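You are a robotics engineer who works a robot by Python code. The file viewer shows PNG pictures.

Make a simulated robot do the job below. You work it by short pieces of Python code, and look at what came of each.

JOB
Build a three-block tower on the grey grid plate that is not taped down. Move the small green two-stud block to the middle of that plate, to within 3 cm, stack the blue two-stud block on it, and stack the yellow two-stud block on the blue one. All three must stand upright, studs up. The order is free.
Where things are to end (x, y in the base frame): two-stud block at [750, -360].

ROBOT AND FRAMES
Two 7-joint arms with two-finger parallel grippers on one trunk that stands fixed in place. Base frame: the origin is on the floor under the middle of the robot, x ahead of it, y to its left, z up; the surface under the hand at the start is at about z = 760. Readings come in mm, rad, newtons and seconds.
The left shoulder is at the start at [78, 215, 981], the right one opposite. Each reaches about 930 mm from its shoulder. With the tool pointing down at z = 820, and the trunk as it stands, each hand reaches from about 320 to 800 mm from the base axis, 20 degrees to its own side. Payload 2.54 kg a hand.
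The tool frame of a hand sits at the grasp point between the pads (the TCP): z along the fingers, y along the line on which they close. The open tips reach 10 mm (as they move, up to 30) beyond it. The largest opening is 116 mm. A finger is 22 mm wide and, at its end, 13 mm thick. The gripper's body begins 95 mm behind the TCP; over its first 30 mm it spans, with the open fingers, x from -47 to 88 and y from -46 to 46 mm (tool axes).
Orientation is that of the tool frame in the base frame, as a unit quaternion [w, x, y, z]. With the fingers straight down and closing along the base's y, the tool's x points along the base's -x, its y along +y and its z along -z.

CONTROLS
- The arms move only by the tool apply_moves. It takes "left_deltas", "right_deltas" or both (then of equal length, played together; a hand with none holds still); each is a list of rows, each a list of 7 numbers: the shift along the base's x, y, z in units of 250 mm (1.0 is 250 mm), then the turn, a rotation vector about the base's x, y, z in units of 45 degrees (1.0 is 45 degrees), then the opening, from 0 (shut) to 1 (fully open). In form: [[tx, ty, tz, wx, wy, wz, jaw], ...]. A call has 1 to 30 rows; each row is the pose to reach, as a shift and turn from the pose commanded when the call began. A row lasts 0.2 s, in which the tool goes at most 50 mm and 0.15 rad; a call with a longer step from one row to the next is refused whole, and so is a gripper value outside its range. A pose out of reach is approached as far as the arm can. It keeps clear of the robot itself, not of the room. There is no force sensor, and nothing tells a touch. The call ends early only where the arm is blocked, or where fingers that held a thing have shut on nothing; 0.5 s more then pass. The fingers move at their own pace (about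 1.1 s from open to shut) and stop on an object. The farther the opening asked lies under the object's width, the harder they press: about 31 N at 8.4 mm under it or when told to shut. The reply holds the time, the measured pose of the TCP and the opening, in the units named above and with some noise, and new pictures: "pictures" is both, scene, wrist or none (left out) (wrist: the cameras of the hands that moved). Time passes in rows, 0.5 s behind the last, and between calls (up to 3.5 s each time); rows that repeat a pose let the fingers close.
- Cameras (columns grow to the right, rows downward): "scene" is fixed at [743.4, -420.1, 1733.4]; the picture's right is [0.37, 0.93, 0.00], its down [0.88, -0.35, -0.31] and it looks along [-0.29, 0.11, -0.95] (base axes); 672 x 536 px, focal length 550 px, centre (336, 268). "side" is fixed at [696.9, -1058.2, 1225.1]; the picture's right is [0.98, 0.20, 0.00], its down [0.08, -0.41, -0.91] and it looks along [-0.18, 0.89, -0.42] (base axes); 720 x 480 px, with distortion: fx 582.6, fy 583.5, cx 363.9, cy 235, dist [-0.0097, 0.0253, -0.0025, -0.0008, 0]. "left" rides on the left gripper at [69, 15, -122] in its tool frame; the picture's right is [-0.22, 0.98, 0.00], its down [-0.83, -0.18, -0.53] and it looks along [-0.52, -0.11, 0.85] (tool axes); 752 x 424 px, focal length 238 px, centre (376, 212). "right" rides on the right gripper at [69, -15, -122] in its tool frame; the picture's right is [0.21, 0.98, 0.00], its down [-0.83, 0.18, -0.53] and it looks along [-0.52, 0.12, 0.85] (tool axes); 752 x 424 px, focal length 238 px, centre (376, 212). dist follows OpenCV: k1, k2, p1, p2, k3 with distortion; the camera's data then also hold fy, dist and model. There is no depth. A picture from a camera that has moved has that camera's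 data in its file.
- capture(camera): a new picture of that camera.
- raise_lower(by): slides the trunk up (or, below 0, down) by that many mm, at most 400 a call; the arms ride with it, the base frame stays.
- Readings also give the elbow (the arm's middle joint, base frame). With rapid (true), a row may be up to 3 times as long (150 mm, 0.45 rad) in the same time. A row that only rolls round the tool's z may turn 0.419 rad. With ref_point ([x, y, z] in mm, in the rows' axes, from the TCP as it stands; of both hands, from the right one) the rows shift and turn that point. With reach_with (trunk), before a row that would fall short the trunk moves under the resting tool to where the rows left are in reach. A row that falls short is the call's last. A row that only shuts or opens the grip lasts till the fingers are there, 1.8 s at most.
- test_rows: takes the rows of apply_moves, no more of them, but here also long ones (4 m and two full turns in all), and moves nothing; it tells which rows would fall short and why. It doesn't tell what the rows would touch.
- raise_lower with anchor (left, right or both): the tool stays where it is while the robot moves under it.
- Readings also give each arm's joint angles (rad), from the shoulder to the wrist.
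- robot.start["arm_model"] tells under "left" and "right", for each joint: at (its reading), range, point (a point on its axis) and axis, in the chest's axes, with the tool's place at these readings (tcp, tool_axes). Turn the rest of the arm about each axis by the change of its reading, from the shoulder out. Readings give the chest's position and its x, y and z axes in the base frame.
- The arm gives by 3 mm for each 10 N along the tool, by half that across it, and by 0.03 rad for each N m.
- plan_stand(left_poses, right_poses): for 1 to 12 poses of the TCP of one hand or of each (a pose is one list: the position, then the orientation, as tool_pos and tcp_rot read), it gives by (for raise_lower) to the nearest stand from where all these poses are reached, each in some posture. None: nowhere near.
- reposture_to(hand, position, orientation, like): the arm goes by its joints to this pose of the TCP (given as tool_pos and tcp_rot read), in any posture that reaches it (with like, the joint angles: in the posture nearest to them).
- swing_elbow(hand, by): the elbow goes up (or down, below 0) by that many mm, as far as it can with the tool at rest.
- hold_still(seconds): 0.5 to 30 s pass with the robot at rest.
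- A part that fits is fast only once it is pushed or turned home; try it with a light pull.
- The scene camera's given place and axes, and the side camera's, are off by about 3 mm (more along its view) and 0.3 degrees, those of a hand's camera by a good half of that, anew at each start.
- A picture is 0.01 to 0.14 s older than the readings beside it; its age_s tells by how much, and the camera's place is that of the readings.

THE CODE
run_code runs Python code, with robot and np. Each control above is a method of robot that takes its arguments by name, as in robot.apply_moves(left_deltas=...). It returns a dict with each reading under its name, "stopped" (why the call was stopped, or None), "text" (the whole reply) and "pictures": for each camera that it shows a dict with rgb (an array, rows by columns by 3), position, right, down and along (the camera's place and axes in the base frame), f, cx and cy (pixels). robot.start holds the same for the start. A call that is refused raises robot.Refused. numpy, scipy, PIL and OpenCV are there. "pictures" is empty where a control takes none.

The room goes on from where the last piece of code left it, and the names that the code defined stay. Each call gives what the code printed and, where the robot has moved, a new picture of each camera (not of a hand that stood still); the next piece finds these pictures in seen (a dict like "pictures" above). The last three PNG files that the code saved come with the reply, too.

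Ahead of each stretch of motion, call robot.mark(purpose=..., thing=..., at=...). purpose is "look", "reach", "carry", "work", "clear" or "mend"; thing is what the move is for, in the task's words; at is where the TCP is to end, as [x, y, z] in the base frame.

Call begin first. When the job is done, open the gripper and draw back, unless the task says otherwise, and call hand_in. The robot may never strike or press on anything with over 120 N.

Request:
begin()

```text
The code runs in /workdir/runs/start0.
time: 0.0
left_tool_pos: [331.0, -40.1, 1097.1]
left_tcp_rot: [0.0, -0.001, 1.0, 0.0]
left_width: 116.2
left_joint angles: [2.236, 0.222, -1.23, 1.632, -0.841, 1.93, -1.475]
left_elbow: [346.5, 273.4, 1201.5]
right_tool_pos: [443.7, -498.2, 1086.0]
right_tcp_rot: [0.0, 0.001, 1.0, -0.001]
right_width: 115.9
right_joint angles: [2.204, -0.113, 1.398, 1.3, 0.993, 1.932, 1.791]
right_elbow: [359.1, -193.8, 1194.2]
trunk travel left (down, up): [-218.0, 71.0]
chest position: [48.6, -0.2, 981.5]
chest axes: [[1.0, 0.0002, 0.0], [-0.0002, 1.0, 0.0], [0.0, 0.0, 1.0]]
at 0 s; pictures: scene, right, left, side
```

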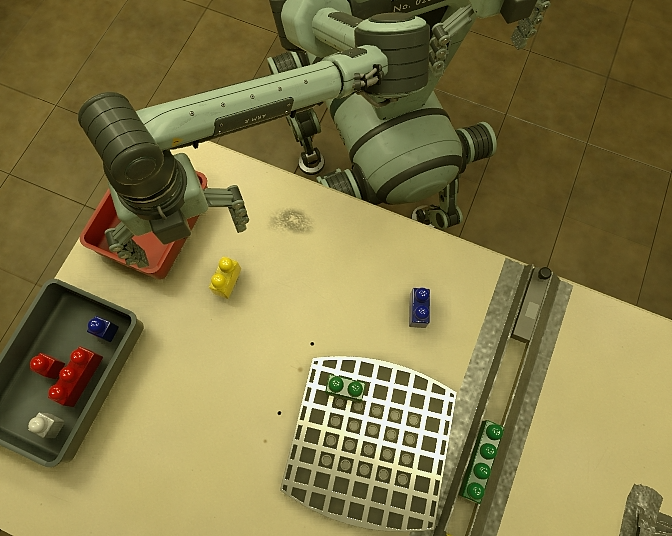

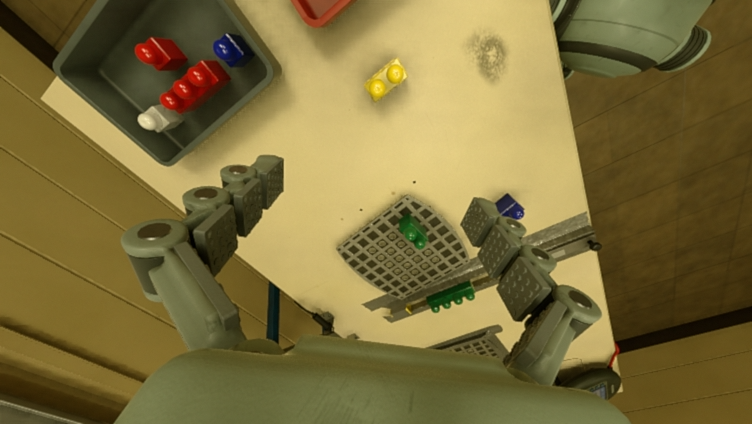

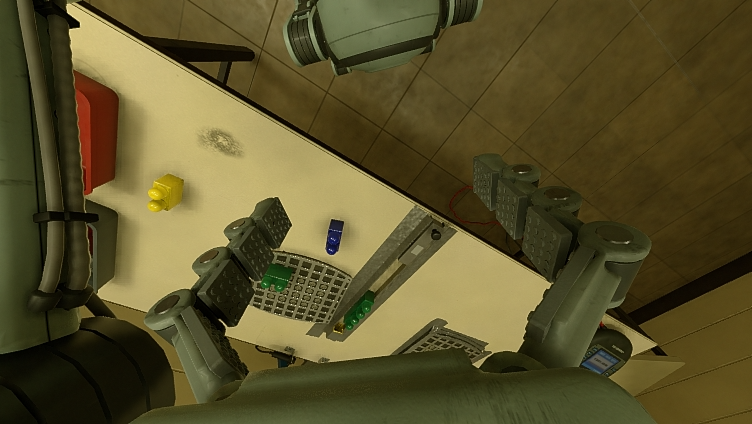

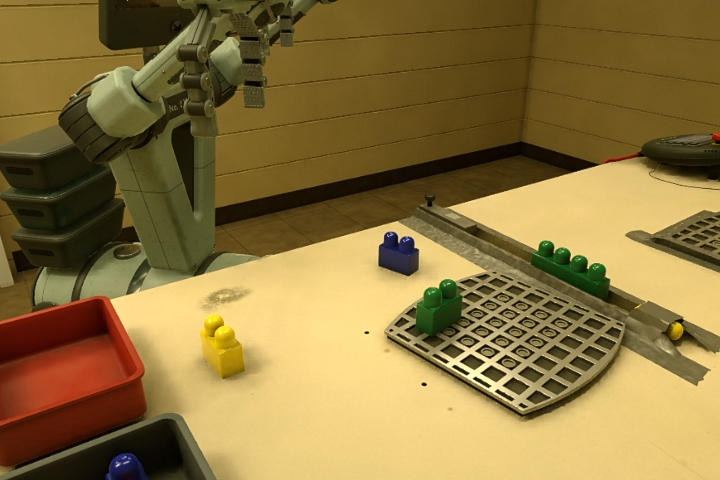

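```python
from PIL import Image
import cv2, json
S=robot.start
print(S.keys())
for k,v in S['pictures'].items():
    print(k,{a:b for a,b in v.items() if a!='rgb'})
print(S['arm_model'])
def crop(p,box,s,name):
    im=Image.fromarray(np.array(p['rgb'],dtype=np.uint8)).crop(box)
    im=im.resize((im.width*s,im.height*s),Image.BICUBIC); im.save(name)
P=S['pictures']
crop(P['scene'],(260,330,480,536),5,'a.png')
crop(P['side'],(360,210,640,430),4,'b.png')
crop(P['right'],(320,40,540,320),4,'c.png')
```

```text
dict_keys(['stopped', 'text', 'time', 'left_tool_pos', 'left_tcp_rot', 'left_width', 'left_joint angles', 'left_elbow', 'right_tool_pos', 'right_tcp_rot', 'right_width', 'right_joint angles', 'right_elbow', 'trunk travel left (down, up)', 'chest position', 'chest axes', 'pictures', 'arm_model'])
scene {'position': array([ 743.4, -420.1, 1733.4]), 'right': array([0.3684, 0.9297, 0.    ]), 'down': array([ 0.8833, -0.35  , -0.3118]), 'along': array([-0.2899,  0.1149, -0.9501]), 'f': 550.3, 'cx': 336.0, 'cy': 268.0, 'age_s': 0.133}
right {'position': array([ 374.1, -513.6, 1209.8]), 'right': array([-0.2151,  0.9766, -0.0027]), 'down': array([0.8247, 0.1831, 0.5351]), 'along': array([ 0.5231,  0.1128, -0.8447]), 'f': 237.7, 'cx': 376.0, 'cy': 212.0, 'age_s': 0.138}
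left {'position': array([ 262.2,  -24.2, 1220.5]), 'right': array([ 2.158e-01,  9.764e-01, -8.000e-04]), 'down': array([ 0.826 , -0.1822,  0.5334]), 'along': array([ 0.5207, -0.1157, -0.8459]), 'f': 237.7, 'cx': 376.0, 'cy': 212.0, 'age_s': 0.118}
side {'position': array([  696.9, -1058.2,  1225.1]), 'right': array([0.9805, 0.1965, 0.    ]), 'down': array([ 0.082 , -0.4093, -0.9087]), 'along': array([-0.1785,  0.891 , -0.4175]), 'f': 582.6, 'cx': 363.9, 'cy': 235.0, 'fy': 583.5, 'dist': array([-0.0097,  0.0253, -0.0025, -0.0008,  0.    ]), 'model': 'radial', 'age_s': 0.112}
{'left': {'at': [2.23542, 0.22113, -1.23063, 1.63101, -0.8409, 1.93068, -1.47463], 'range': [[-1.15192, 2.96706], [-0.40143, 2.56563], [-2.56563, 2.56563], [0.03491, 2.51327], [-2.86234, 2.86234], [-2.00713, 2.00713], [-3.00197, 3.00197]], 'point': [[30.0, 150.6, 0.0], [30.0, 215.0, 0.0], [110.6, 238.0, 63.2], [297.9, 273.4, 218.4], [303.5, 175.3, 269.4], [282.9, -40.0, 351.0], [282.9, -40.1, 296.0]], 'axis': [[0.0, -1.0, 0.0], [-0.6168, 0.0, 0.7871], [-0.7679, -0.2193, -0.6018], [0.6391, -0.3256, -0.6968], [0.0892, 0.9313, -0.3533], [0.9955, -0.0952, 0.0006], [-0.0005, 0.0012, 1.0]], 'slides': [False, False, False, False, False, False, False], 'tcp': [283.0, -40.3, 116.0], 'tool_axes': [[-1.0, -0.0008, -0.0005], [-0.0008, 1.0, -0.0012], [0.0005, -0.0012, -1.0]]}, 'right': {'at': [2.20365, -0.11397, 1.39801, 1.29957, 0.99274, 1.9319, 1.79036], 'range': [[-1.15192, 2.96706], [-0.40143, 2.56563], [-2.56563, 2.56563], [0.03491, 2.51327], [-2.86234, 2.86234], [-2.00713, 2.00713], [-3.00197, 3.00197]], 'point': [[30.0, -150.6, 0.0], [30.0, -215.0, 0.0], [114.1, -203.1, 61.7], [310.2, -194.8, 209.7], [347.8, -286.6, 258.6], [394.9, -497.6, 340.6], [395.0, -497.7, 285.6]], 'axis': [[0.0, -1.0, 0.0], [0.5914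, 0.0, -0.8064], [0.8012, 0.1137, 0.5876], [0.5984, -0.1708, -0.7828], [0.2037, -0.9125, 0.3548], [0.9759, 0.218, 0.0004], [0.0007, -0.0014, -1.0]], 'slides': [False, False, False, False, False, False, False], 'tcp': [395.1, -497.9, 105.6], 'tool_axes': [[-1.0, -0.0002, -0.0007], [-0.0002, 1.0, -0.0014], [0.0007, -0.0014, -1.0]]}}
at 0 s; pictures: a.png, b.png, c.png
```

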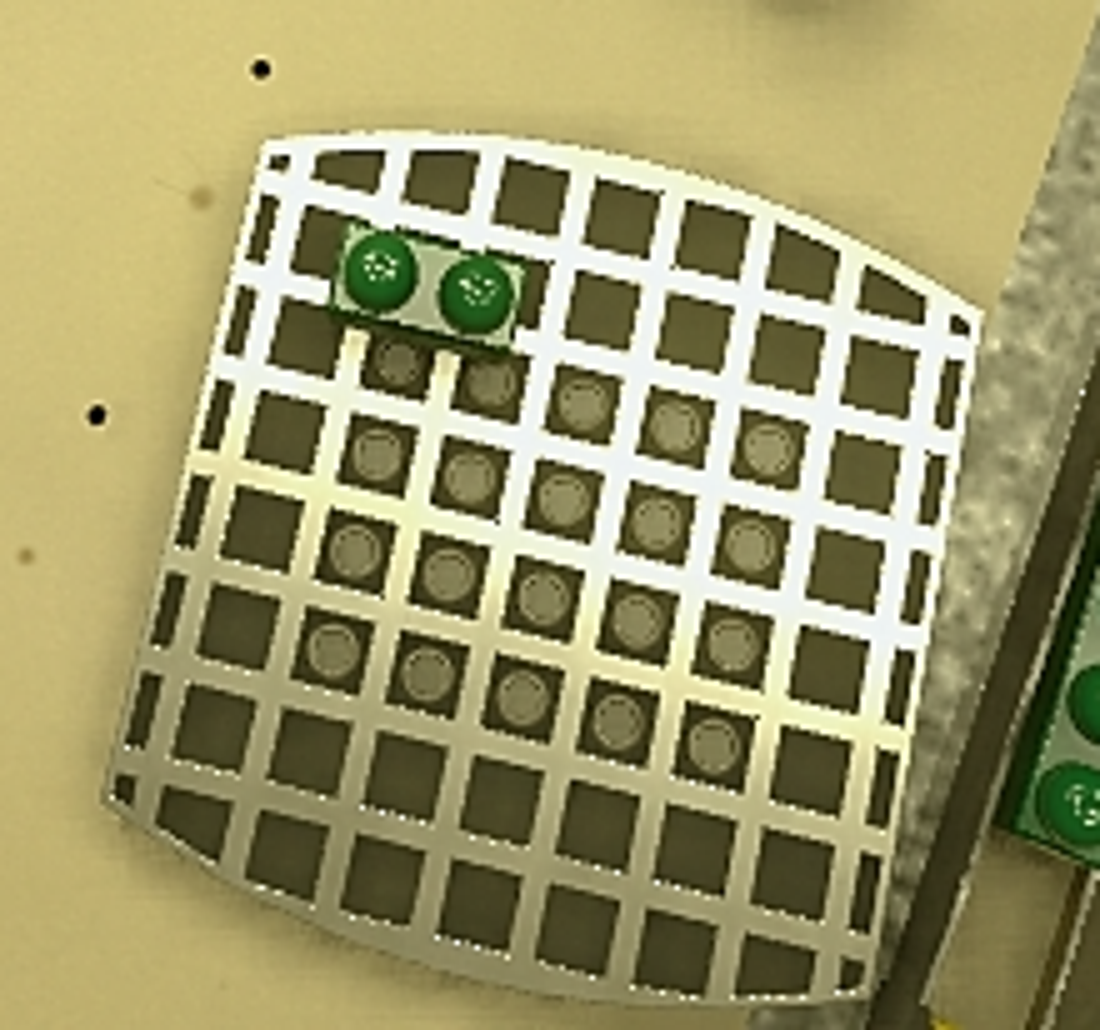

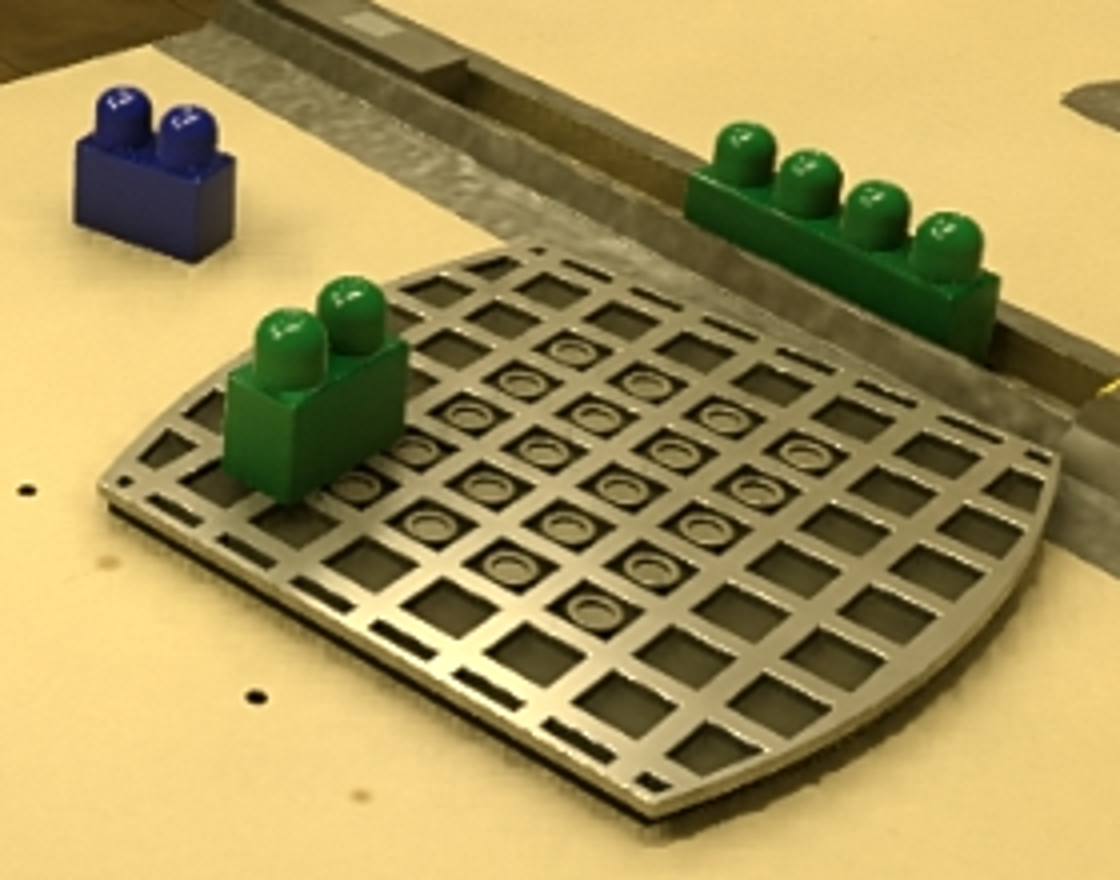

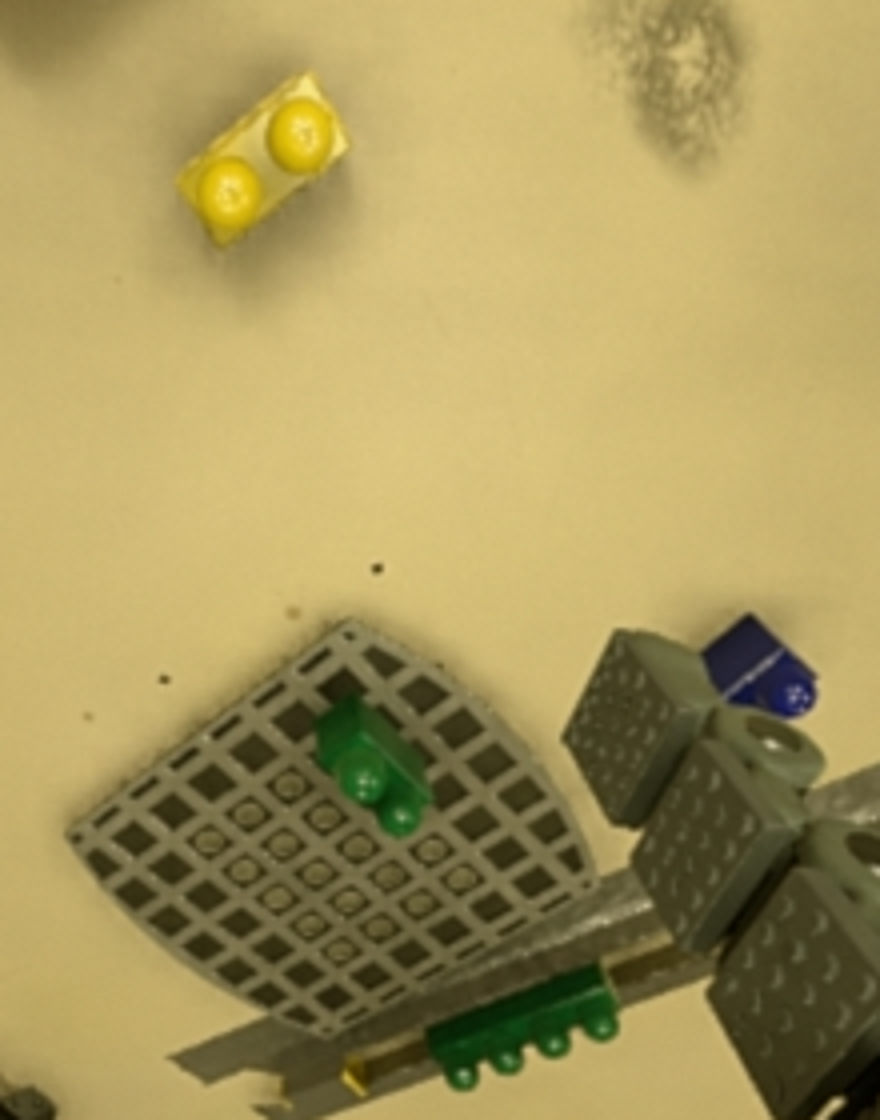

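```python
def proj(p,X):
    X=np.atleast_2d(np.array(X,float))-p['position']
    z=X@p['along']; x=X@p['right']/z; y=X@p['down']/z
    if 'dist' in p and p['dist'] is not None:
        k1,k2,p1,p2,k3=p['dist']; r2=x*x+y*y
        f=1+k1*r2+k2*r2**2+k3*r2**3
        x,y=x*f+2*p1*x*y+p2*(r2+2*x*x), y*f+p1*(r2+2*y*y)+2*p2*x*y
    return np.stack([p['cx']+p['f']*x,p['cy']+p.get('fy',p['f'])*y],1)
def ray(p,uv):
    x=(uv[0]-p['cx'])/p['f']; y=(uv[1]-p['cy'])/p.get('fy',p['f'])
    if 'dist' in p and p['dist'] is not None:
        x,y=cv2.undistortPoints(np.array([[[x,y]]],float),np.eye(3),np.array(p['dist']))[0,0]
    d=p['along']+x*p['right']+y*p['down']; return d/np.linalg.norm(d)
def onz(p,uv,z):
    d=ray(p,uv); return p['position']+d*(z-p['position'][2])/d[2]
def tri(obs):
    A=np.zeros((3,3));b=np.zeros(3)
    for p,uv in obs:
        d=ray(p,uv);M=np.eye(3)-np.outer(d,d);A+=M;b+=M@p['position']
    X=np.linalg.solve(A,b)
    return X,[np.round(proj(p,X)[0]-uv,1) for p,uv in obs]
np.set_printoptions(precision=2,suppress=True)
sc=lambda u,v:(260+u/5-.5,330+v/5-.5)
sd=lambda u,v:(360+u/4-.5,210+v/4-.5)
rt=lambda u,v:(320+u/4-.5,40+v/4-.5)
pts={'dot1':[sc(261,68),sd(27,490),rt(377,568)],'dot2':[sc(96,415),sd(257,697),rt(164,679)],
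'sp1':[sc(201,197),sd(107,563),rt(293,611)],'sp2':[sc(26,555),sd(361,796),rt(88,716)],
'c1':[sc(265,143),sd(99,486),rt(349,619)],'c2':[sc(101,800),sd(655,808),rt(66,833)],'c3':[sc(872,992),sd(1060,452),rt(328,1038)],'c4':[sc(984,315),sd(537,240),rt(597,885)],
's_a':[sc(334,650),sd(594,611),rt(209,842)],'s_b':[sc(715,746),sd(803,452),rt(341,951)],'s_c':[sc(770,448),sd(574,351),rt(461,877)]}
for k,o in pts.items():
    print(k,tri(list(zip([P['scene'],P['side'],P['right']],o))))
crop(P['scene'],(190,240,450,340),5,'a.png')
crop(P['side'],(180,290,280,390),8,'b.png')
crop(P['left'],(130,150,400,350),4,'c.png')
```

```text
dot1 (array([ 563.46, -393.81,  764.57]), [array([0.7, 0.4]), array([-2.6,  0.8]), array([-0.1,  1.2])])
dot2 (array([ 653.77, -488.54,  763.9 ]), [array([0.7, 0.3]), array([-2.7,  1.2]), array([-0.1,  1.2])])
sp1 (array([ 597.65, -429.42,  763.57]), [array([0.7, 0.2]), array([-2.6,  1. ]), array([-0.1,  1.3])])
sp2 (array([ 687.87, -526.03,  763.32]), [array([0.6, 0.2]), array([-2.7,  1.4]), array([-0. ,  1.2])])
c1 (array([ 590.18, -402.09,  774.93]), [array([0.7, 0.3]), array([-2.5,  1. ]), array([-0.1,  1.3])])
c2 (array([ 768.91, -527.15,  773.22]), [array([0.7, 0.1]), array([-2.8,  1.8]), array([-0.2,  1.3])])
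c3 (array([ 913.65, -320.9 ,  776.43]), [array([-0. ,  1.6]), array([-2.8,  1.6]), array([0.5, 1.1])])
c4 (array([ 736.29, -196.75,  776.12]), [array([0.1, 1.2]), array([-2.2,  1.5]), array([0.8, 1.3])])
s_a (array([ 754.28, -441.12,  775.37]), [array([0.2, 0.5]), array([-2.3,  1.3]), array([0.2, 1.1])])
s_b (array([ 827.46, -336.88,  775.96]), [array([0.1, 0.6]), array([-2.1,  1.5]), array([0.3, 1.1])])
s_c (array([ 749.4 , -281.83,  775.15]), [array([0.3, 1.1]), array([-2.7,  1.5]), array([0.4, 1.4])])
at 0 s; pictures: a.png, b.png, c.png
```

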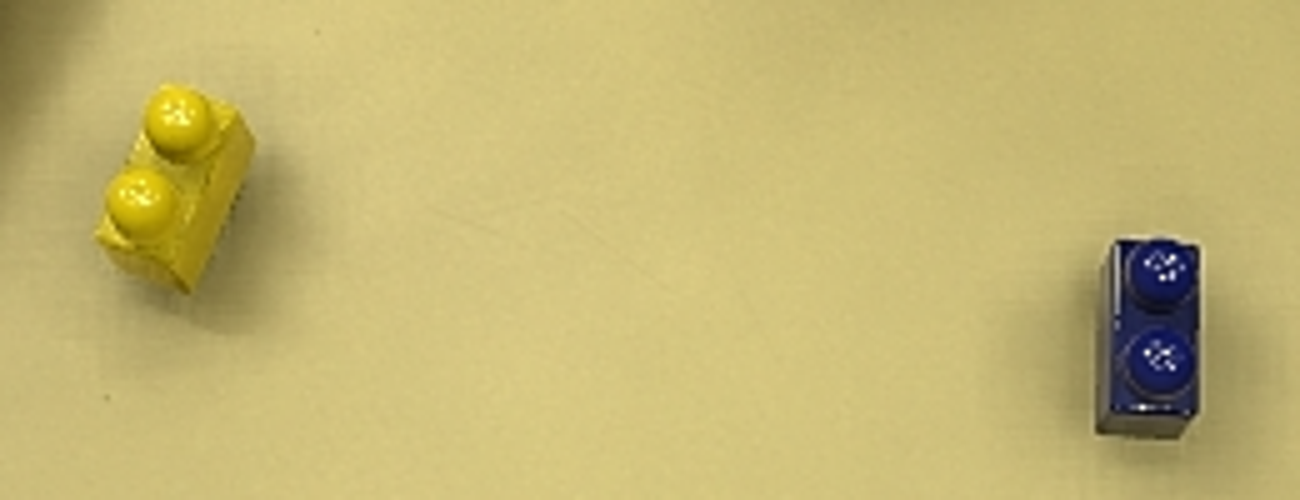

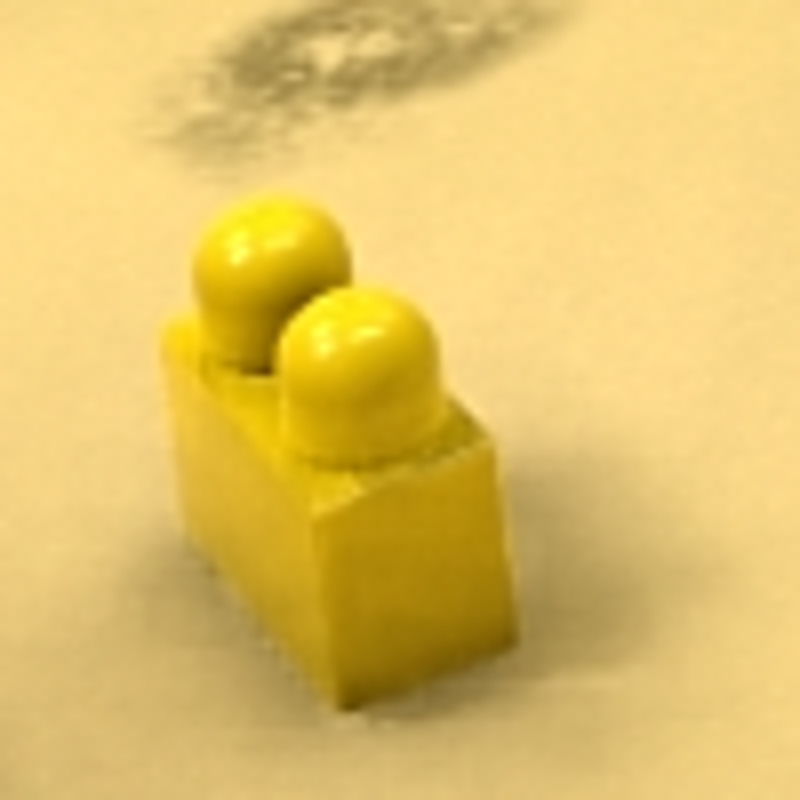

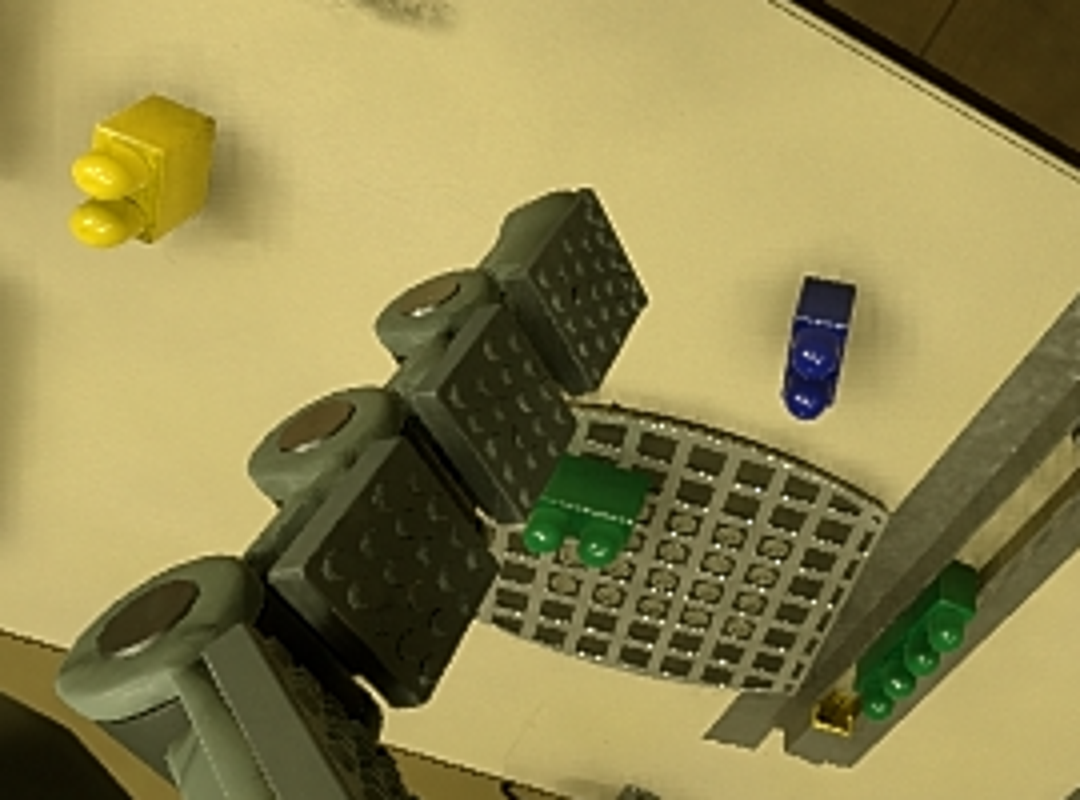

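```python
from PIL import ImageDraw
def tile(items,name,s=10,h=32):
    ims=[]
    for p,c in items:
        x0,y0=int(c[0])-h,int(c[1])-h
        im=Image.fromarray(np.array(p['rgb'],dtype=np.uint8)).crop((x0,y0,x0+2*h,y0+2*h)).resize((2*h*s,2*h*s),Image.BICUBIC)
        ims.append(im); print(name,'origin',x0,y0)
    W=Image.new('RGB',(sum(i.width for i in ims),ims[0].height))
    x=0
    for i in ims: W.paste(i,(x,0)); x+=i.width
    W.save(name)
tile([(P['scene'],(346,386)),(P['side'],(439,307))],'a.png')
tile([(P['scene'],(420,307)),(P['side'],(399,253))],'b.png')
tile([(P['scene'],(225,277)),(P['right'],(386,80))],'c.png')
```

```text
a.png origin 314 354
a.png origin 407 275
b.png origin 388 275
b.png origin 367 221
c.png origin 193 245
c.png origin 354 48
at 0 s; pictures: a.png, b.png, c.png
```

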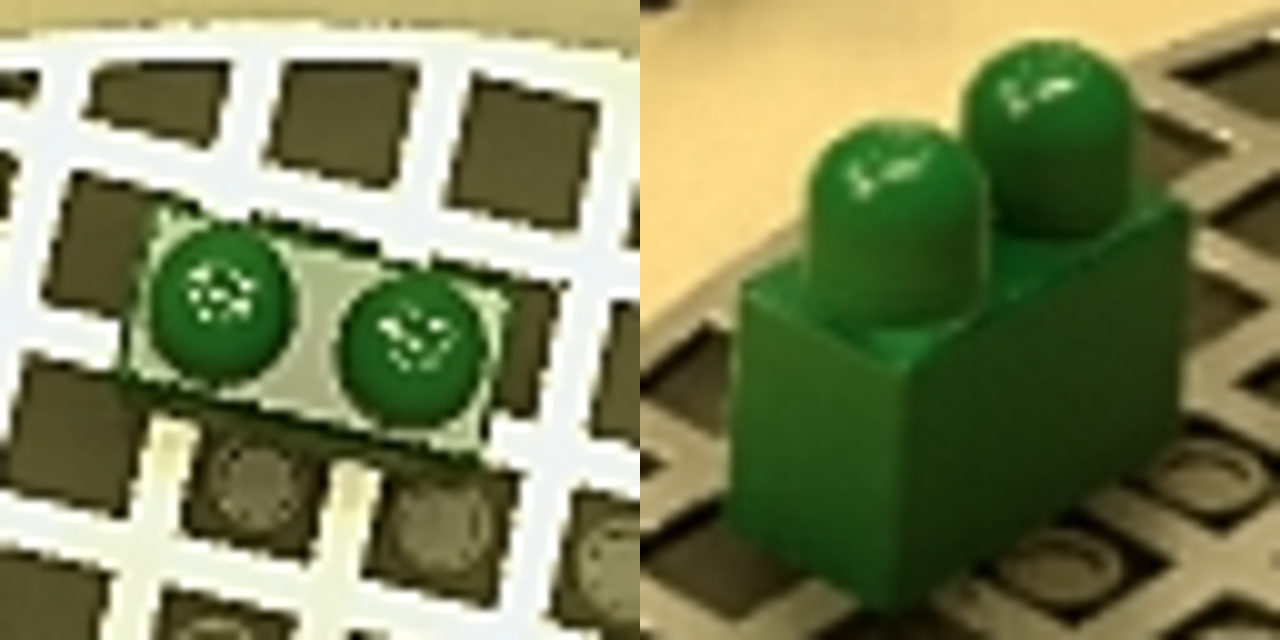

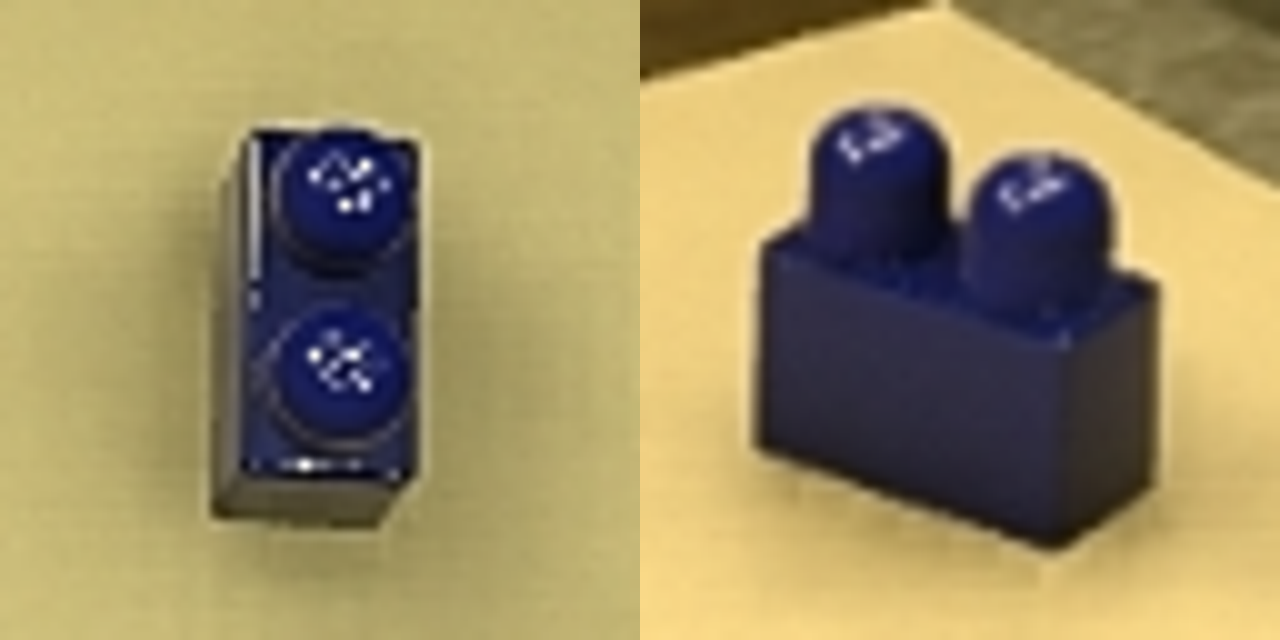

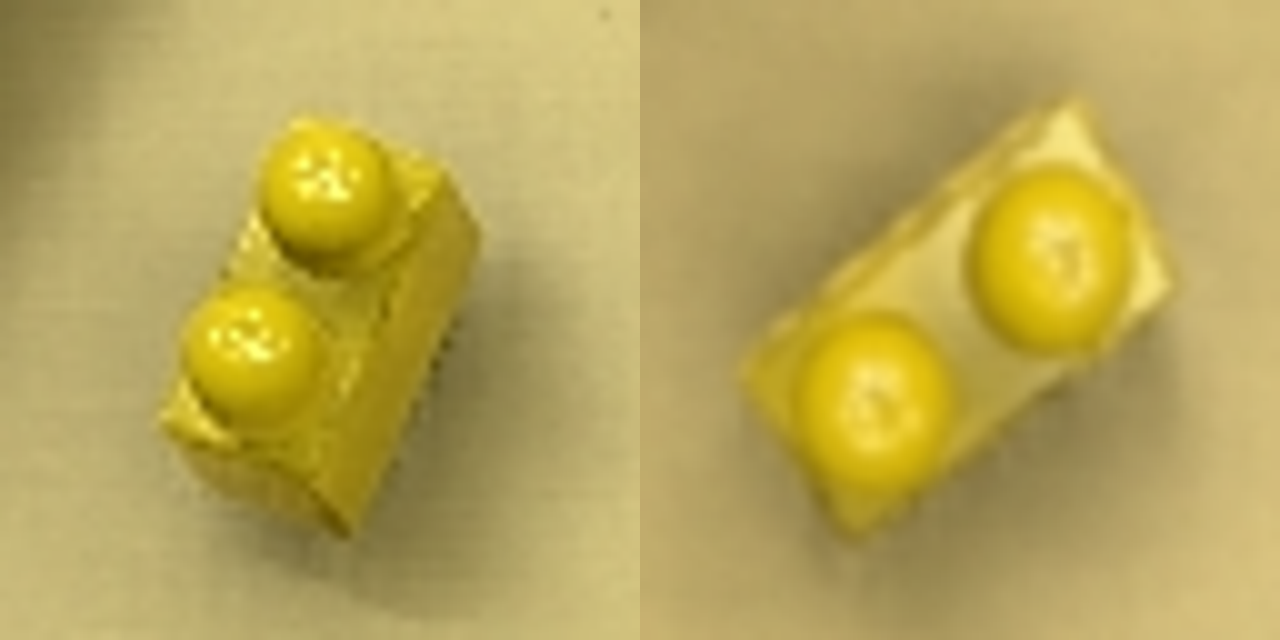

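```python
from scipy.optimize import least_squares
from scipy.spatial.transform import Rotation as Rot
def mk(x0,y0,s): return lambda u,v:np.array([x0+u/s,y0+v/s])
def adj(p,d):
    q=dict(p); R=Rot.from_rotvec(d[3:]).as_matrix()
    q['position']=p['position']+d[:3]
    for k in('right','down','along'): q[k]=R@p[k]
    return q
ptobs=[]
names=list(pts)
for k,o in pts.items():
    for c,uv in zip(['scene','side','right'],o): ptobs.append((k,c,np.array(uv)+.5))
lf=mk(130,150,4)
ptobs+= [('c4','left',lf(890,515)),('c3','left',lf(795,692)),('s_c','left',lf(775,548))]
B=[]
def add(b,c,f,L):
    for key,uv in L: B.append((b,c,key,f(*uv)))
add('g','scene',mk(314,354,10),[((-1,1,1),(158,200)),((1,1,1),(515,290)),((1,-1,1),(483,455)),((-1,-1,1),(120,370)),((-1,),(222,303)),((1,),(411,351))])
add('g','side',mk(407,275,10),[((-1,1,1),(100,281)),((-1,-1,1),(270,370)),((1,-1,1),(554,208)),((-1,1,0),(85,527)),((-1,-1,0),(252,620)),((1,-1,0),(540,442)),((-1,),(258,208)),((1,),(410,125))])
add('b','scene',mk(388,275,10),[((-1,-1,1),(250,128)),((-1,1,1),(422,138)),((1,1,1),(416,482)),((1,-1,1),(242,475)),((1,-1,0),(212,520)),((1,1,0),(378,528)),((-1,),(345,193)),((1,),(343,372))])
add('b','side',mk(367,221,10),[((-1,-1,1),(120,243)),((1,-1,1),(425,345)),((1,1,1),(521,285)),((-1,-1,0),(113,447)),((1,-1,0),(415,553)),((1,1,0),(516,487)),((-1,),(240,172)),((1,),(401,222))])
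add('b','left',lf,[((-1,-1,0),(805,277)),((-1,1,0),(856,283)),((-1,-1,1),(796,318)),((-1,1,1),(850,325))])
add('g','left',lf,[((-1,),(541,535)),((1,),(597,547))])
add('y','scene',mk(193,245,10),[((-1,1,1),(447,168)),((1,-1,1),(157,425)),((1,1,0),(345,542)),((-1,1,0),(485,230)),((-1,),(325,190)),((1,),(250,352))])
add('y','right',mk(354,48,10),[((-1,1,1),(540,287)),((1,1,1),(215,548)),((-1,),(410,260)),((1,),(235,402))])
add('y','side',mk(180,290,8),[((-1,-1,1),(163,325)),((1,-1,1),(316,520)),((1,1,1),(495,440)),((1,-1,0),(340,712)),((1,1,0),(520,640)),((-1,),(273,270)),((1,),(360,365))])
add('y','left',lf,[((-1,-1,1),(96,125)),((-1,1,1),(160,150)),((1,1,1),(150,243)),((-1,-1,0),(155,95)),((-1,1,0),(216,120))])
def bpt(pose,dim,key):
    x,y,z,a=pose; L,W,H,Hs,pit=dim
    l=np.array([np.cos(a),np.sin(a),0]); w=np.array([-np.sin(a),np.cos(a),0]); c=np.array([x,y,z])
    if len(key)==1: return c+l*key[0]*pit/2+[0,0,Hs]
    return c+l*key[0]*L/2+w*key[1]*W/2+[0,0,H*key[2]]
cams=['scene','side','right','left']
def unpack(v):
    C={c:adj(P[c],v[6*i:6*i+6]) for i,c in enumerate(cams)}
    zt,zp=v[24:26]; dim=v[26:31]
    bl={'g':[v[31],v[32],zp,v[33]],'b':[v[34],v[35],zt,v[36]],'y':[v[37],v[38],zt,v[39]]}
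    X={k:v[40+3*i:43+3*i] for i,k in enumerate(names)}
    return C,zt,zp,dim,bl,X
def res(v):
    C,zt,zp,dim,bl,X=unpack(v); r=[]
    for i,c in enumerate(cams):
        s=1 if i<2 else .6
        r+=list(v[6*i:6*i+3]/(2.2*s))+list(v[6*i+3:6*i+6]/(0.004*s))
    for k,c,uv in ptobs: r+=list((proj(C[c],X[k])[0]-uv)/.4)
    for b,c,key,uv in B: r+=list((proj(C[c],bpt(bl[b],dim,key))[0]-uv)/.4)
    for k in names[:4]: r.append((X[k][2]-zt)/.2)
    for k in names[4:8]: r.append((X[k][2]-zp)/.5)
    return np.array(r)
v0=np.r_[np.zeros(24),762,773,62,31,38,52,32,660,-380,.96,580,-190,-.38,410,-495,-.8,np.concatenate([tri(list(zip([P['scene'],P['side'],P['right']],pts[k])))[0] for k in names])]
f=least_squares(res,v0,loss='soft_l1',x_scale='jac')
C,zt,zp,dim,bl,X=unpack(f.x); vBA=f.x.copy()
sig=np.sqrt(np.diag(np.linalg.inv(f.jac.T@f.jac)))
print(np.std(f.fun),zt,zp,dim,sig[24:40])
for i in range(4): print(cams[i],f.x[6*i:6*i+3],np.degrees(f.x[6*i+3:6*i+6]))
for b in bl: print(b,np.array(bl[b][:3]),np.degrees(bl[b][3]))
for k in X: print(k,X[k])
print(np.mean([X[k] for k in names[4:8]],0))
```

```text
0.7435661444559585 760.7434580014087 773.1536169297891 [61.47 29.52 38.54 51.07 31.92] [2.11 2.09 0.37 0.29 0.37 0.4  0.44 1.4  1.23 0.01 1.46 1.37 0.01 1.24
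 1.16 0.01]
scene [-0.39  0.22 -0.  ] [ 0.1  -0.01 -0.3 ]
side [-1.65 -1.04 -1.21] [-0.06  0.12  0.12]
right [-0.26  0.03  1.11] [0.04 0.01 0.11]
left [ 1.16  0.24 -0.5 ] [ 0.11 -0.11  0.11]
g [ 660.19 -367.7   773.15] 54.757669844252355
b [ 577.97 -191.19  760.74] -26.041562510602557
y [ 395.11 -494.33  760.74] -42.14456482204747
dot1 [ 562.86 -391.1   760.76]
dot2 [ 653.44 -486.53  760.78]
sp1 [ 597.19 -427.25  760.72]
sp2 [ 687.57 -524.33  760.75]
c1 [ 589.72 -399.99  772.68]
c2 [ 768.68 -526.16  772.34]
c3 [ 914.07 -318.19  773.43]
c4 [ 736.39 -192.8   773.04]
s_a [ 754.08 -439.08  772.84]
s_b [ 827.55 -334.52  773.71]
s_c [ 749.6  -278.92  772.68]
[ 752.21 -359.28  772.87]
at 0 s; pictures: none, as the robot has not moved
```

```python
from scipy.spatial.transform import Slerp
from scipy.interpolate import PchipInterpolator
def q2R(q): return Rot.from_quat([q[1],q[2],q[3],q[0]])
def R2q(R): q=R.as_quat(); return [q[3],q[0],q[1],q[2]]
R0=Rot.from_matrix(np.diag([-1.,1,-1]))
LEAN=15
def ori(yaw,lean=LEAN): return Rot.from_euler('z',yaw,degrees=True)*Rot.from_euler('y',-lean,degrees=True)*R0
print(ori(0).as_matrix())
cmd={'p':np.array(S['right_tool_pos'],float),'R':q2R(S['right_tcp_rot']),'j':1.0}
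def rows_of(poses):
    return [list((np.array(p)-cmd['p'])/250)+list((R*cmd['R'].inv()).as_rotvec()/(np.pi/4))+[float(j)] for p,R,j in poses]
def play(poses,pictures='none'):
    global last
    r=robot.apply_moves(right_deltas=[[float(x) for x in w] for w in rows_of(poses)],pictures=pictures)
    cmd['p']=np.array(poses[-1][0],float);cmd['R']=poses[-1][1];cmd['j']=poses[-1][2]
    last=r
    print('stopped',r['stopped'],'t',r['time'],'pos',r['right_tool_pos'],'err',np.array(r['right_tool_pos'])-cmd['p'],'rot err',np.degrees((q2R(r['right_tcp_rot'])*cmd['R'].inv()).as_rotvec()),'w',r['right_width'],'q',r['right_joint angles'])
    return r
seq=[((650,-380,900),ori(54.8),.6),((657,-372,810),ori(54.8),.6),((657,-372,840),ori(54.8),.6),((746,-357,840),ori(-35.3),.6),((746,-357,810),ori(-35.3),.6),((740,-355,900),ori(-35.3),.6),
((574,-189,900),ori(-26),.6),((574,-189,797),ori(-26),.6),((574,-189,900),ori(-26),.6),((746,-357,900),ori(-35.3),.6),((746,-357,840),ori(-35.3),.6),((740,-355,940),ori(-35.3),.6),
((392,-491,900),ori(-42),.6),((392,-491,797),ori(-42),.6),((392,-491,900),ori(-42),.6),((746,-357,940),ori(-35.3),.6),((746,-357,880),ori(-35.3),.6),((720,-345,1000),ori(-35.3),.6)]
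print(robot.test_rows(right_deltas=[[float(x) for x in w] for w in rows_of(seq)])['text'])
crop(P['side'],(160,0,320,150),6,'a.png')
crop(P['right'],(110,130,620,400),3,'b.png')
```

```text
[[-0.97  0.    0.26]
 [ 0.    1.    0.  ]
 [-0.26  0.   -0.97]]
right hand would fall short: row 4, 5, 6, 7, 8, 9, 10, 11, 12, 16, 17, 18 (row 4: joint 7 at its end (1 is at the shoulder); short by 4.0 mm and 0.07 rad; another posture of the arm reaches the last pose; with reach_with the robot looks for a place from which the rows are in reach)
at 0 s; pictures: scene, side, a.png, b.png
```

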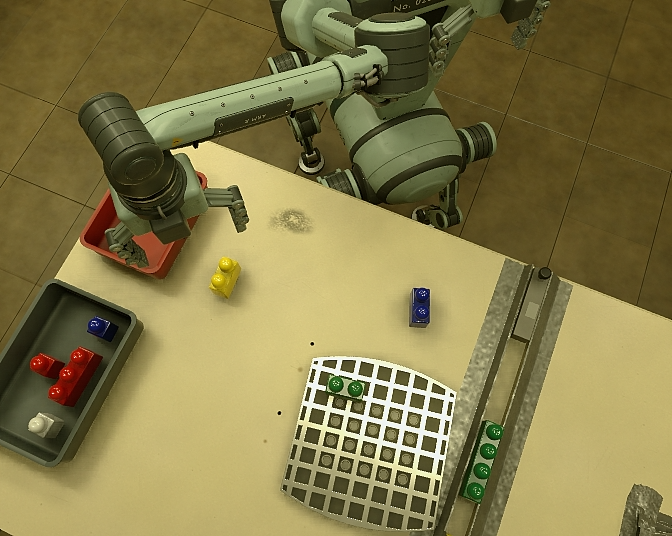

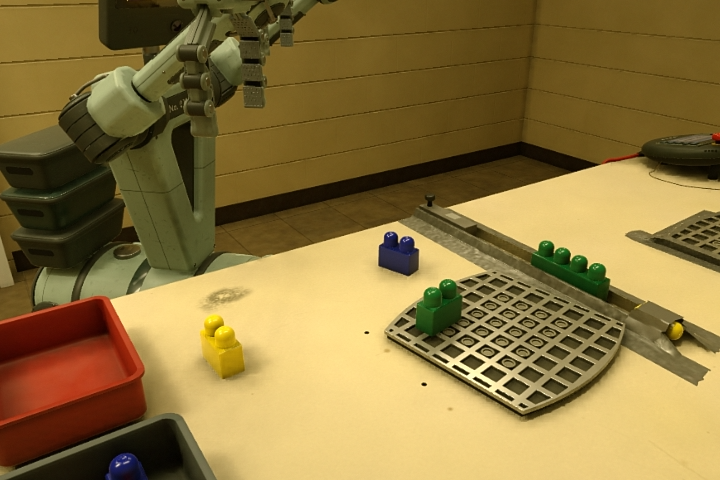

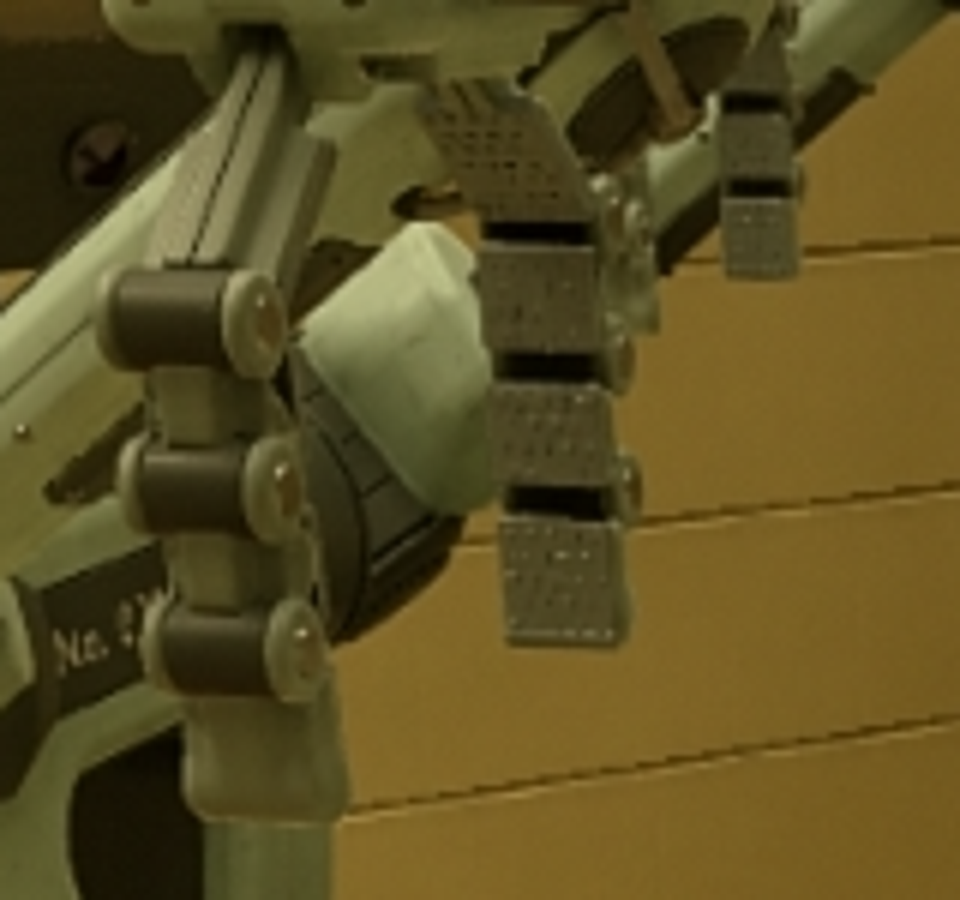

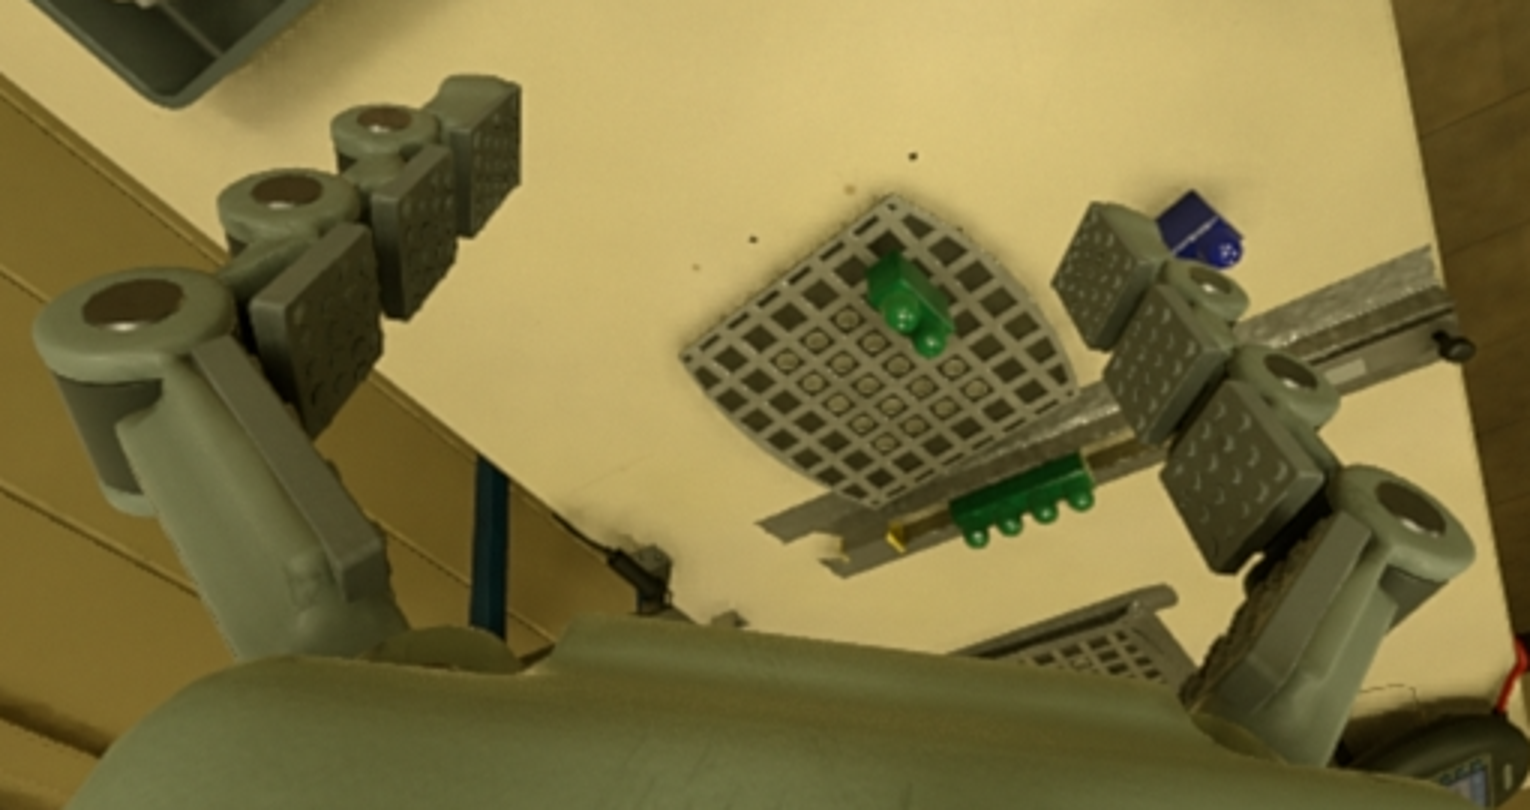

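```python
def T(seq): print(robot.test_rows(right_deltas=[[float(x) for x in w] for w in rows_of(seq)])['text'])
def mkseq(yg,yt,yb,yy,le):
    o=lambda y:ori(y,le)
    return [((660,-368,900),o(yg),.6),((660,-368,810),o(yg),.6),((660,-368,840),o(yg),.6),((748,-359,840),o(yt),.6),((748,-359,810),o(yt),.6),((748,-359,900),o(yt),.6),
((578,-191,900),o(yb),.6),((578,-191,797),o(yb),.6),((578,-191,900),o(yb),.6),((748,-359,900),o(yt),.6),((748,-359,840),o(yt),.6),((748,-359,930),o(yt),.6),
((395,-494,900),o(yy),.6),((395,-494,797),o(yy),.6),((395,-494,900),o(yy),.6),((748,-359,940),o(yt),.6),((748,-359,880),o(yt),.6),((730,-350,980),o(yt),.6)]
for a in [(54.8,144.7,154,138,-10),(54.8,144.7,154,138,-15),(54.8,144.7,154,138,-7),(54.8,0,-26,-42,15),(54.8,-15,-26,-42,15),(54.8,54.8,-26,-42,15),(54.8,-15,-26,-42,10)]:
    print(a); T(mkseq(*a))
AM=S['arm_model']['right']
def fk(q,chest=np.array(S['chest position'])):
    R=np.eye(3);t=np.zeros(3);J=[]
    for i in range(7):
        a=np.array(AM['axis'][i]);p=np.array(AM['point'][i]); J.append(R@p+t+chest)
        Ri=Rot.from_rotvec(a/np.linalg.norm(a)*(q[i]-AM['at'][i])).as_matrix()
        t=R@(p-Ri@p)+t;R=R@Ri
    return R@np.array(AM['tcp'])+t+chest,R@np.array(AM['tool_axes']).T,J
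def ik(p,R,q0):
    def r(q):
        a,b,_=fk(q); return np.r_[a-p,300*(Rot.from_matrix(b)*R.inv()).as_rotvec(),1*(q-q0)]
    return least_squares(r,q0).x
for a in [(54.8,144.7,154,138,-10),(54.8,0,-26,-42,15)]:
    q=np.array(AM['at']);print(a)
    for p,R,j in mkseq(*a):
        q=ik(np.array(p),R,q);print(p,q,fk(q)[2][3])
```

```text
(54.8, 144.7, 154, 138, -10)
right hand would fall short: row 7, 8, 9, 10 (row 7: the arm would meet the other arm; short by 174.0 mm and 0.122 rad; another posture of the arm reaches the last pose; with reach_with the robot looks for a place from which the rows are in reach)
(54.8, 144.7, 154, 138, -15)
right hand would fall short: row 7, 8, 9, 10 (row 7: the arm would meet the other arm; short by 199.0 mm and 0.122 rad; another posture of the arm reaches the last pose; with reach_with the robot looks for a place from which the rows are in reach)
(54.8, 144.7, 154, 138, -7)
right hand would fall short: row 7, 8, 9, 10 (row 7: the arm would meet the other arm; short by 163.0 mm and 0.122 rad; another posture of the arm reaches the last pose; with reach_with the robot looks for a place from which the rows are in reach)
(54.8, 0, -26, -42, 15)
right hand would fall short: row 7, 8, 9, 10 (row 7: the arm would meet the other arm; short by 209.0 mm and 0.401 rad; another posture of the arm reaches the last pose; with reach_with the robot looks for a place from which the rows are in reach)
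(54.8, -15, -26, -42, 15)
right hand would fall short: row 7, 8, 9, 10 (row 7: the arm would meet the other arm; short by 213.0 mm and 0.175 rad; another posture of the arm reaches the last pose; with reach_with the robot looks for a place from which the rows are in reach)
(54.8, 54.8, -26, -42, 15)
right hand would fall short: row 7, 8, 9, 10 (row 7: the arm would meet the other arm; short by 136.0 mm and 0.803 rad; another posture of the arm reaches the last pose; with reach_with the robot looks for a place from which the rows are in reach)
(54.8, -15, -26, -42, 10)
right hand would fall short: row 7, 8, 9, 10 (row 7: joint 2, 6 at its end (1 is at the shoulder); short by 125.0 mm and 0.087 rad; another posture of the arm reaches the last pose; with reach_with the robot looks for a place from which the rows are in reach)
(54.8, 144.7, 154, 138, -10)
(660, -368, 900) [ 1.86 -0.27  1.67  0.93  1.16  1.71  1.49] [ 408.1  -142.08 1076.26]
(660, -368, 810) [ 1.74 -0.31  1.71  1.03  1.22  1.56  1.47] [ 413.62 -127.05 1035.21]
(660, -368, 840) [ 1.78 -0.3   1.69  1.01  1.2   1.61  1.47] [ 411.96 -130.34 1049.04]
(748, -359, 840) [ 1.81 -0.19  1.83  0.78  1.25  1.42  0.05] [ 417.59 -169.33 1058.15]
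(748, -359, 810) [ 1.77 -0.2   1.84  0.81  1.26  1.37  0.04] [ 419.72 -165.09 1044.93]
(748, -359, 900) [ 1.88 -0.14  1.8   0.67  1.22  1.52  0.1 ] [ 412.89 -185.16 1082.68]
(578, -191, 900) [ 2.07 -0.9   1.83  1.69  1.3   1.51 -0.31] [ 284.78   47.01 1089.34]
(578, -191, 797) [ 1.93 -0.94  1.91  1.77  1.43  1.32 -0.35] [ 289.75   55.21 1053.5 ]
(578, -191, 900) [ 2.07 -0.9   1.83  1.69  1.3   1.51 -0.31] [ 284.87   47.08 1089.01]
(748, -359, 900) [ 1.87 -0.14  1.77  0.67  1.25  1.53  0.09] [ 413.78 -184.4  1079.47]
(748, -359, 840) [ 1.79 -0.19  1.79  0.78  1.28  1.43  0.05] [ 418.33 -168.37 1054.2 ]
(748, -359, 930) [ 1.9  -0.11  1.75  0.59  1.24  1.59  0.13] [ 411.16 -197.77 1091.02]
(395, -494, 900) [ 2.14 -0.31  1.66  1.99  1.17  1.34 -0.91] [ 365.05 -127.54 1163.59]
(395, -494, 797) [ 2.01 -0.27  1.81  2.08  1.41  1.18 -1.03] [ 391.06 -140.06 1121.56]
(395, -494, 900) [ 2.13 -0.31  1.64  1.99  1.18  1.35 -0.92] [ 367.31 -127.21 1159.82]
(748, -359, 940) [ 1.91 -0.09  1.74  0.56  1.25  1.61  0.15] [ 410.49 -203.18 1093.75]
(748, -359, 880) [ 1.84 -0.16  1.76  0.72  1.28  1.5   0.07] [ 415.73 -177.52 1069.91]
(730, -350, 980) [ 1.97 -0.14  1.72  0.63  1.24  1.66  0.11] [ 401.22 -186.58 1115.62]
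(54.8, 0, -26, -42, 15)
(660, -368, 900) [ 1.96 -0.21  1.8   1.15  1.41  1.67  1.3 ] [ 400.51 -162.11 1109.76]
(660, -368, 810) [ 1.85 -0.23  1.86  1.24  1.49  1.54  1.22] [ 412.09 -153.94 1070.51]
(660, -368, 840) [ 1.89 -0.23  1.84  1.22  1.46  1.58  1.24] [ 408.47 -155.32 1083.95]
(748, -359, 840) [ 1.8  -0.23  1.76  0.96  1.48  1.39  2.42] [ 415.64 -153.73 1055.77]
(748, -359, 810) [ 1.76 -0.24  1.78  0.98  1.5   1.34  2.4 ] [ 417.78 -150.71 1042.24]
(748, -359, 900) [ 1.87 -0.2   1.73  0.87  1.44  1.48  2.48] [ 410.81 -165.21 1081.66]
(578, -191, 900) [ 1.96 -0.97  1.66  1.76  1.4   1.5   2.8 ] [ 277.76   62.18 1060.82]
(578, -191, 797) [ 1.81 -1.01  1.75  1.84  1.54  1.31  2.76] [ 276.77   70.61 1025.5 ]
(578, -191, 900) [ 1.96 -0.97  1.66  1.76  1.4   1.51  2.8 ] [ 277.81   62.19 1060.66]
(748, -359, 900) [ 1.87 -0.2   1.71  0.87  1.46  1.49  2.47] [ 411.27 -164.93 1079.96]
(748, -359, 840) [ 1.79 -0.23  1.75  0.96  1.5   1.4   2.42] [ 416.03 -153.36 1053.69]
(748, -359, 930) [ 1.9  -0.17  1.7   0.81  1.44  1.53  2.51] [ 408.57 -174.04 1092.49]
(395, -494, 900) [ 1.99 -0.35  1.51  2.06  1.34  1.42  2.13] [ 384.31 -114.56 1120.46]
(395, -494, 797) [ 1.84 -0.33  1.67  2.15  1.6   1.3   2.03] [ 404.06 -120.36 1070.79]
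(395, -494, 900) [ 1.98 -0.35  1.49  2.06  1.35  1.43  2.13] [ 386.11 -114.84 1116.63]
(748, -359, 940) [ 1.9  -0.17  1.66  0.79  1.47  1.56  2.52] [ 408.81 -177.26 1092.93]
(748, -359, 880) [ 1.83 -0.22  1.69  0.91  1.5   1.47  2.45] [ 414.07 -159.56 1066.71]
(730, -350, 980) [ 1.96 -0.2   1.64  0.84  1.45  1.62  2.51] [ 399.5  -164.37 1113.17]
at 0 s; pictures: scene, side
```

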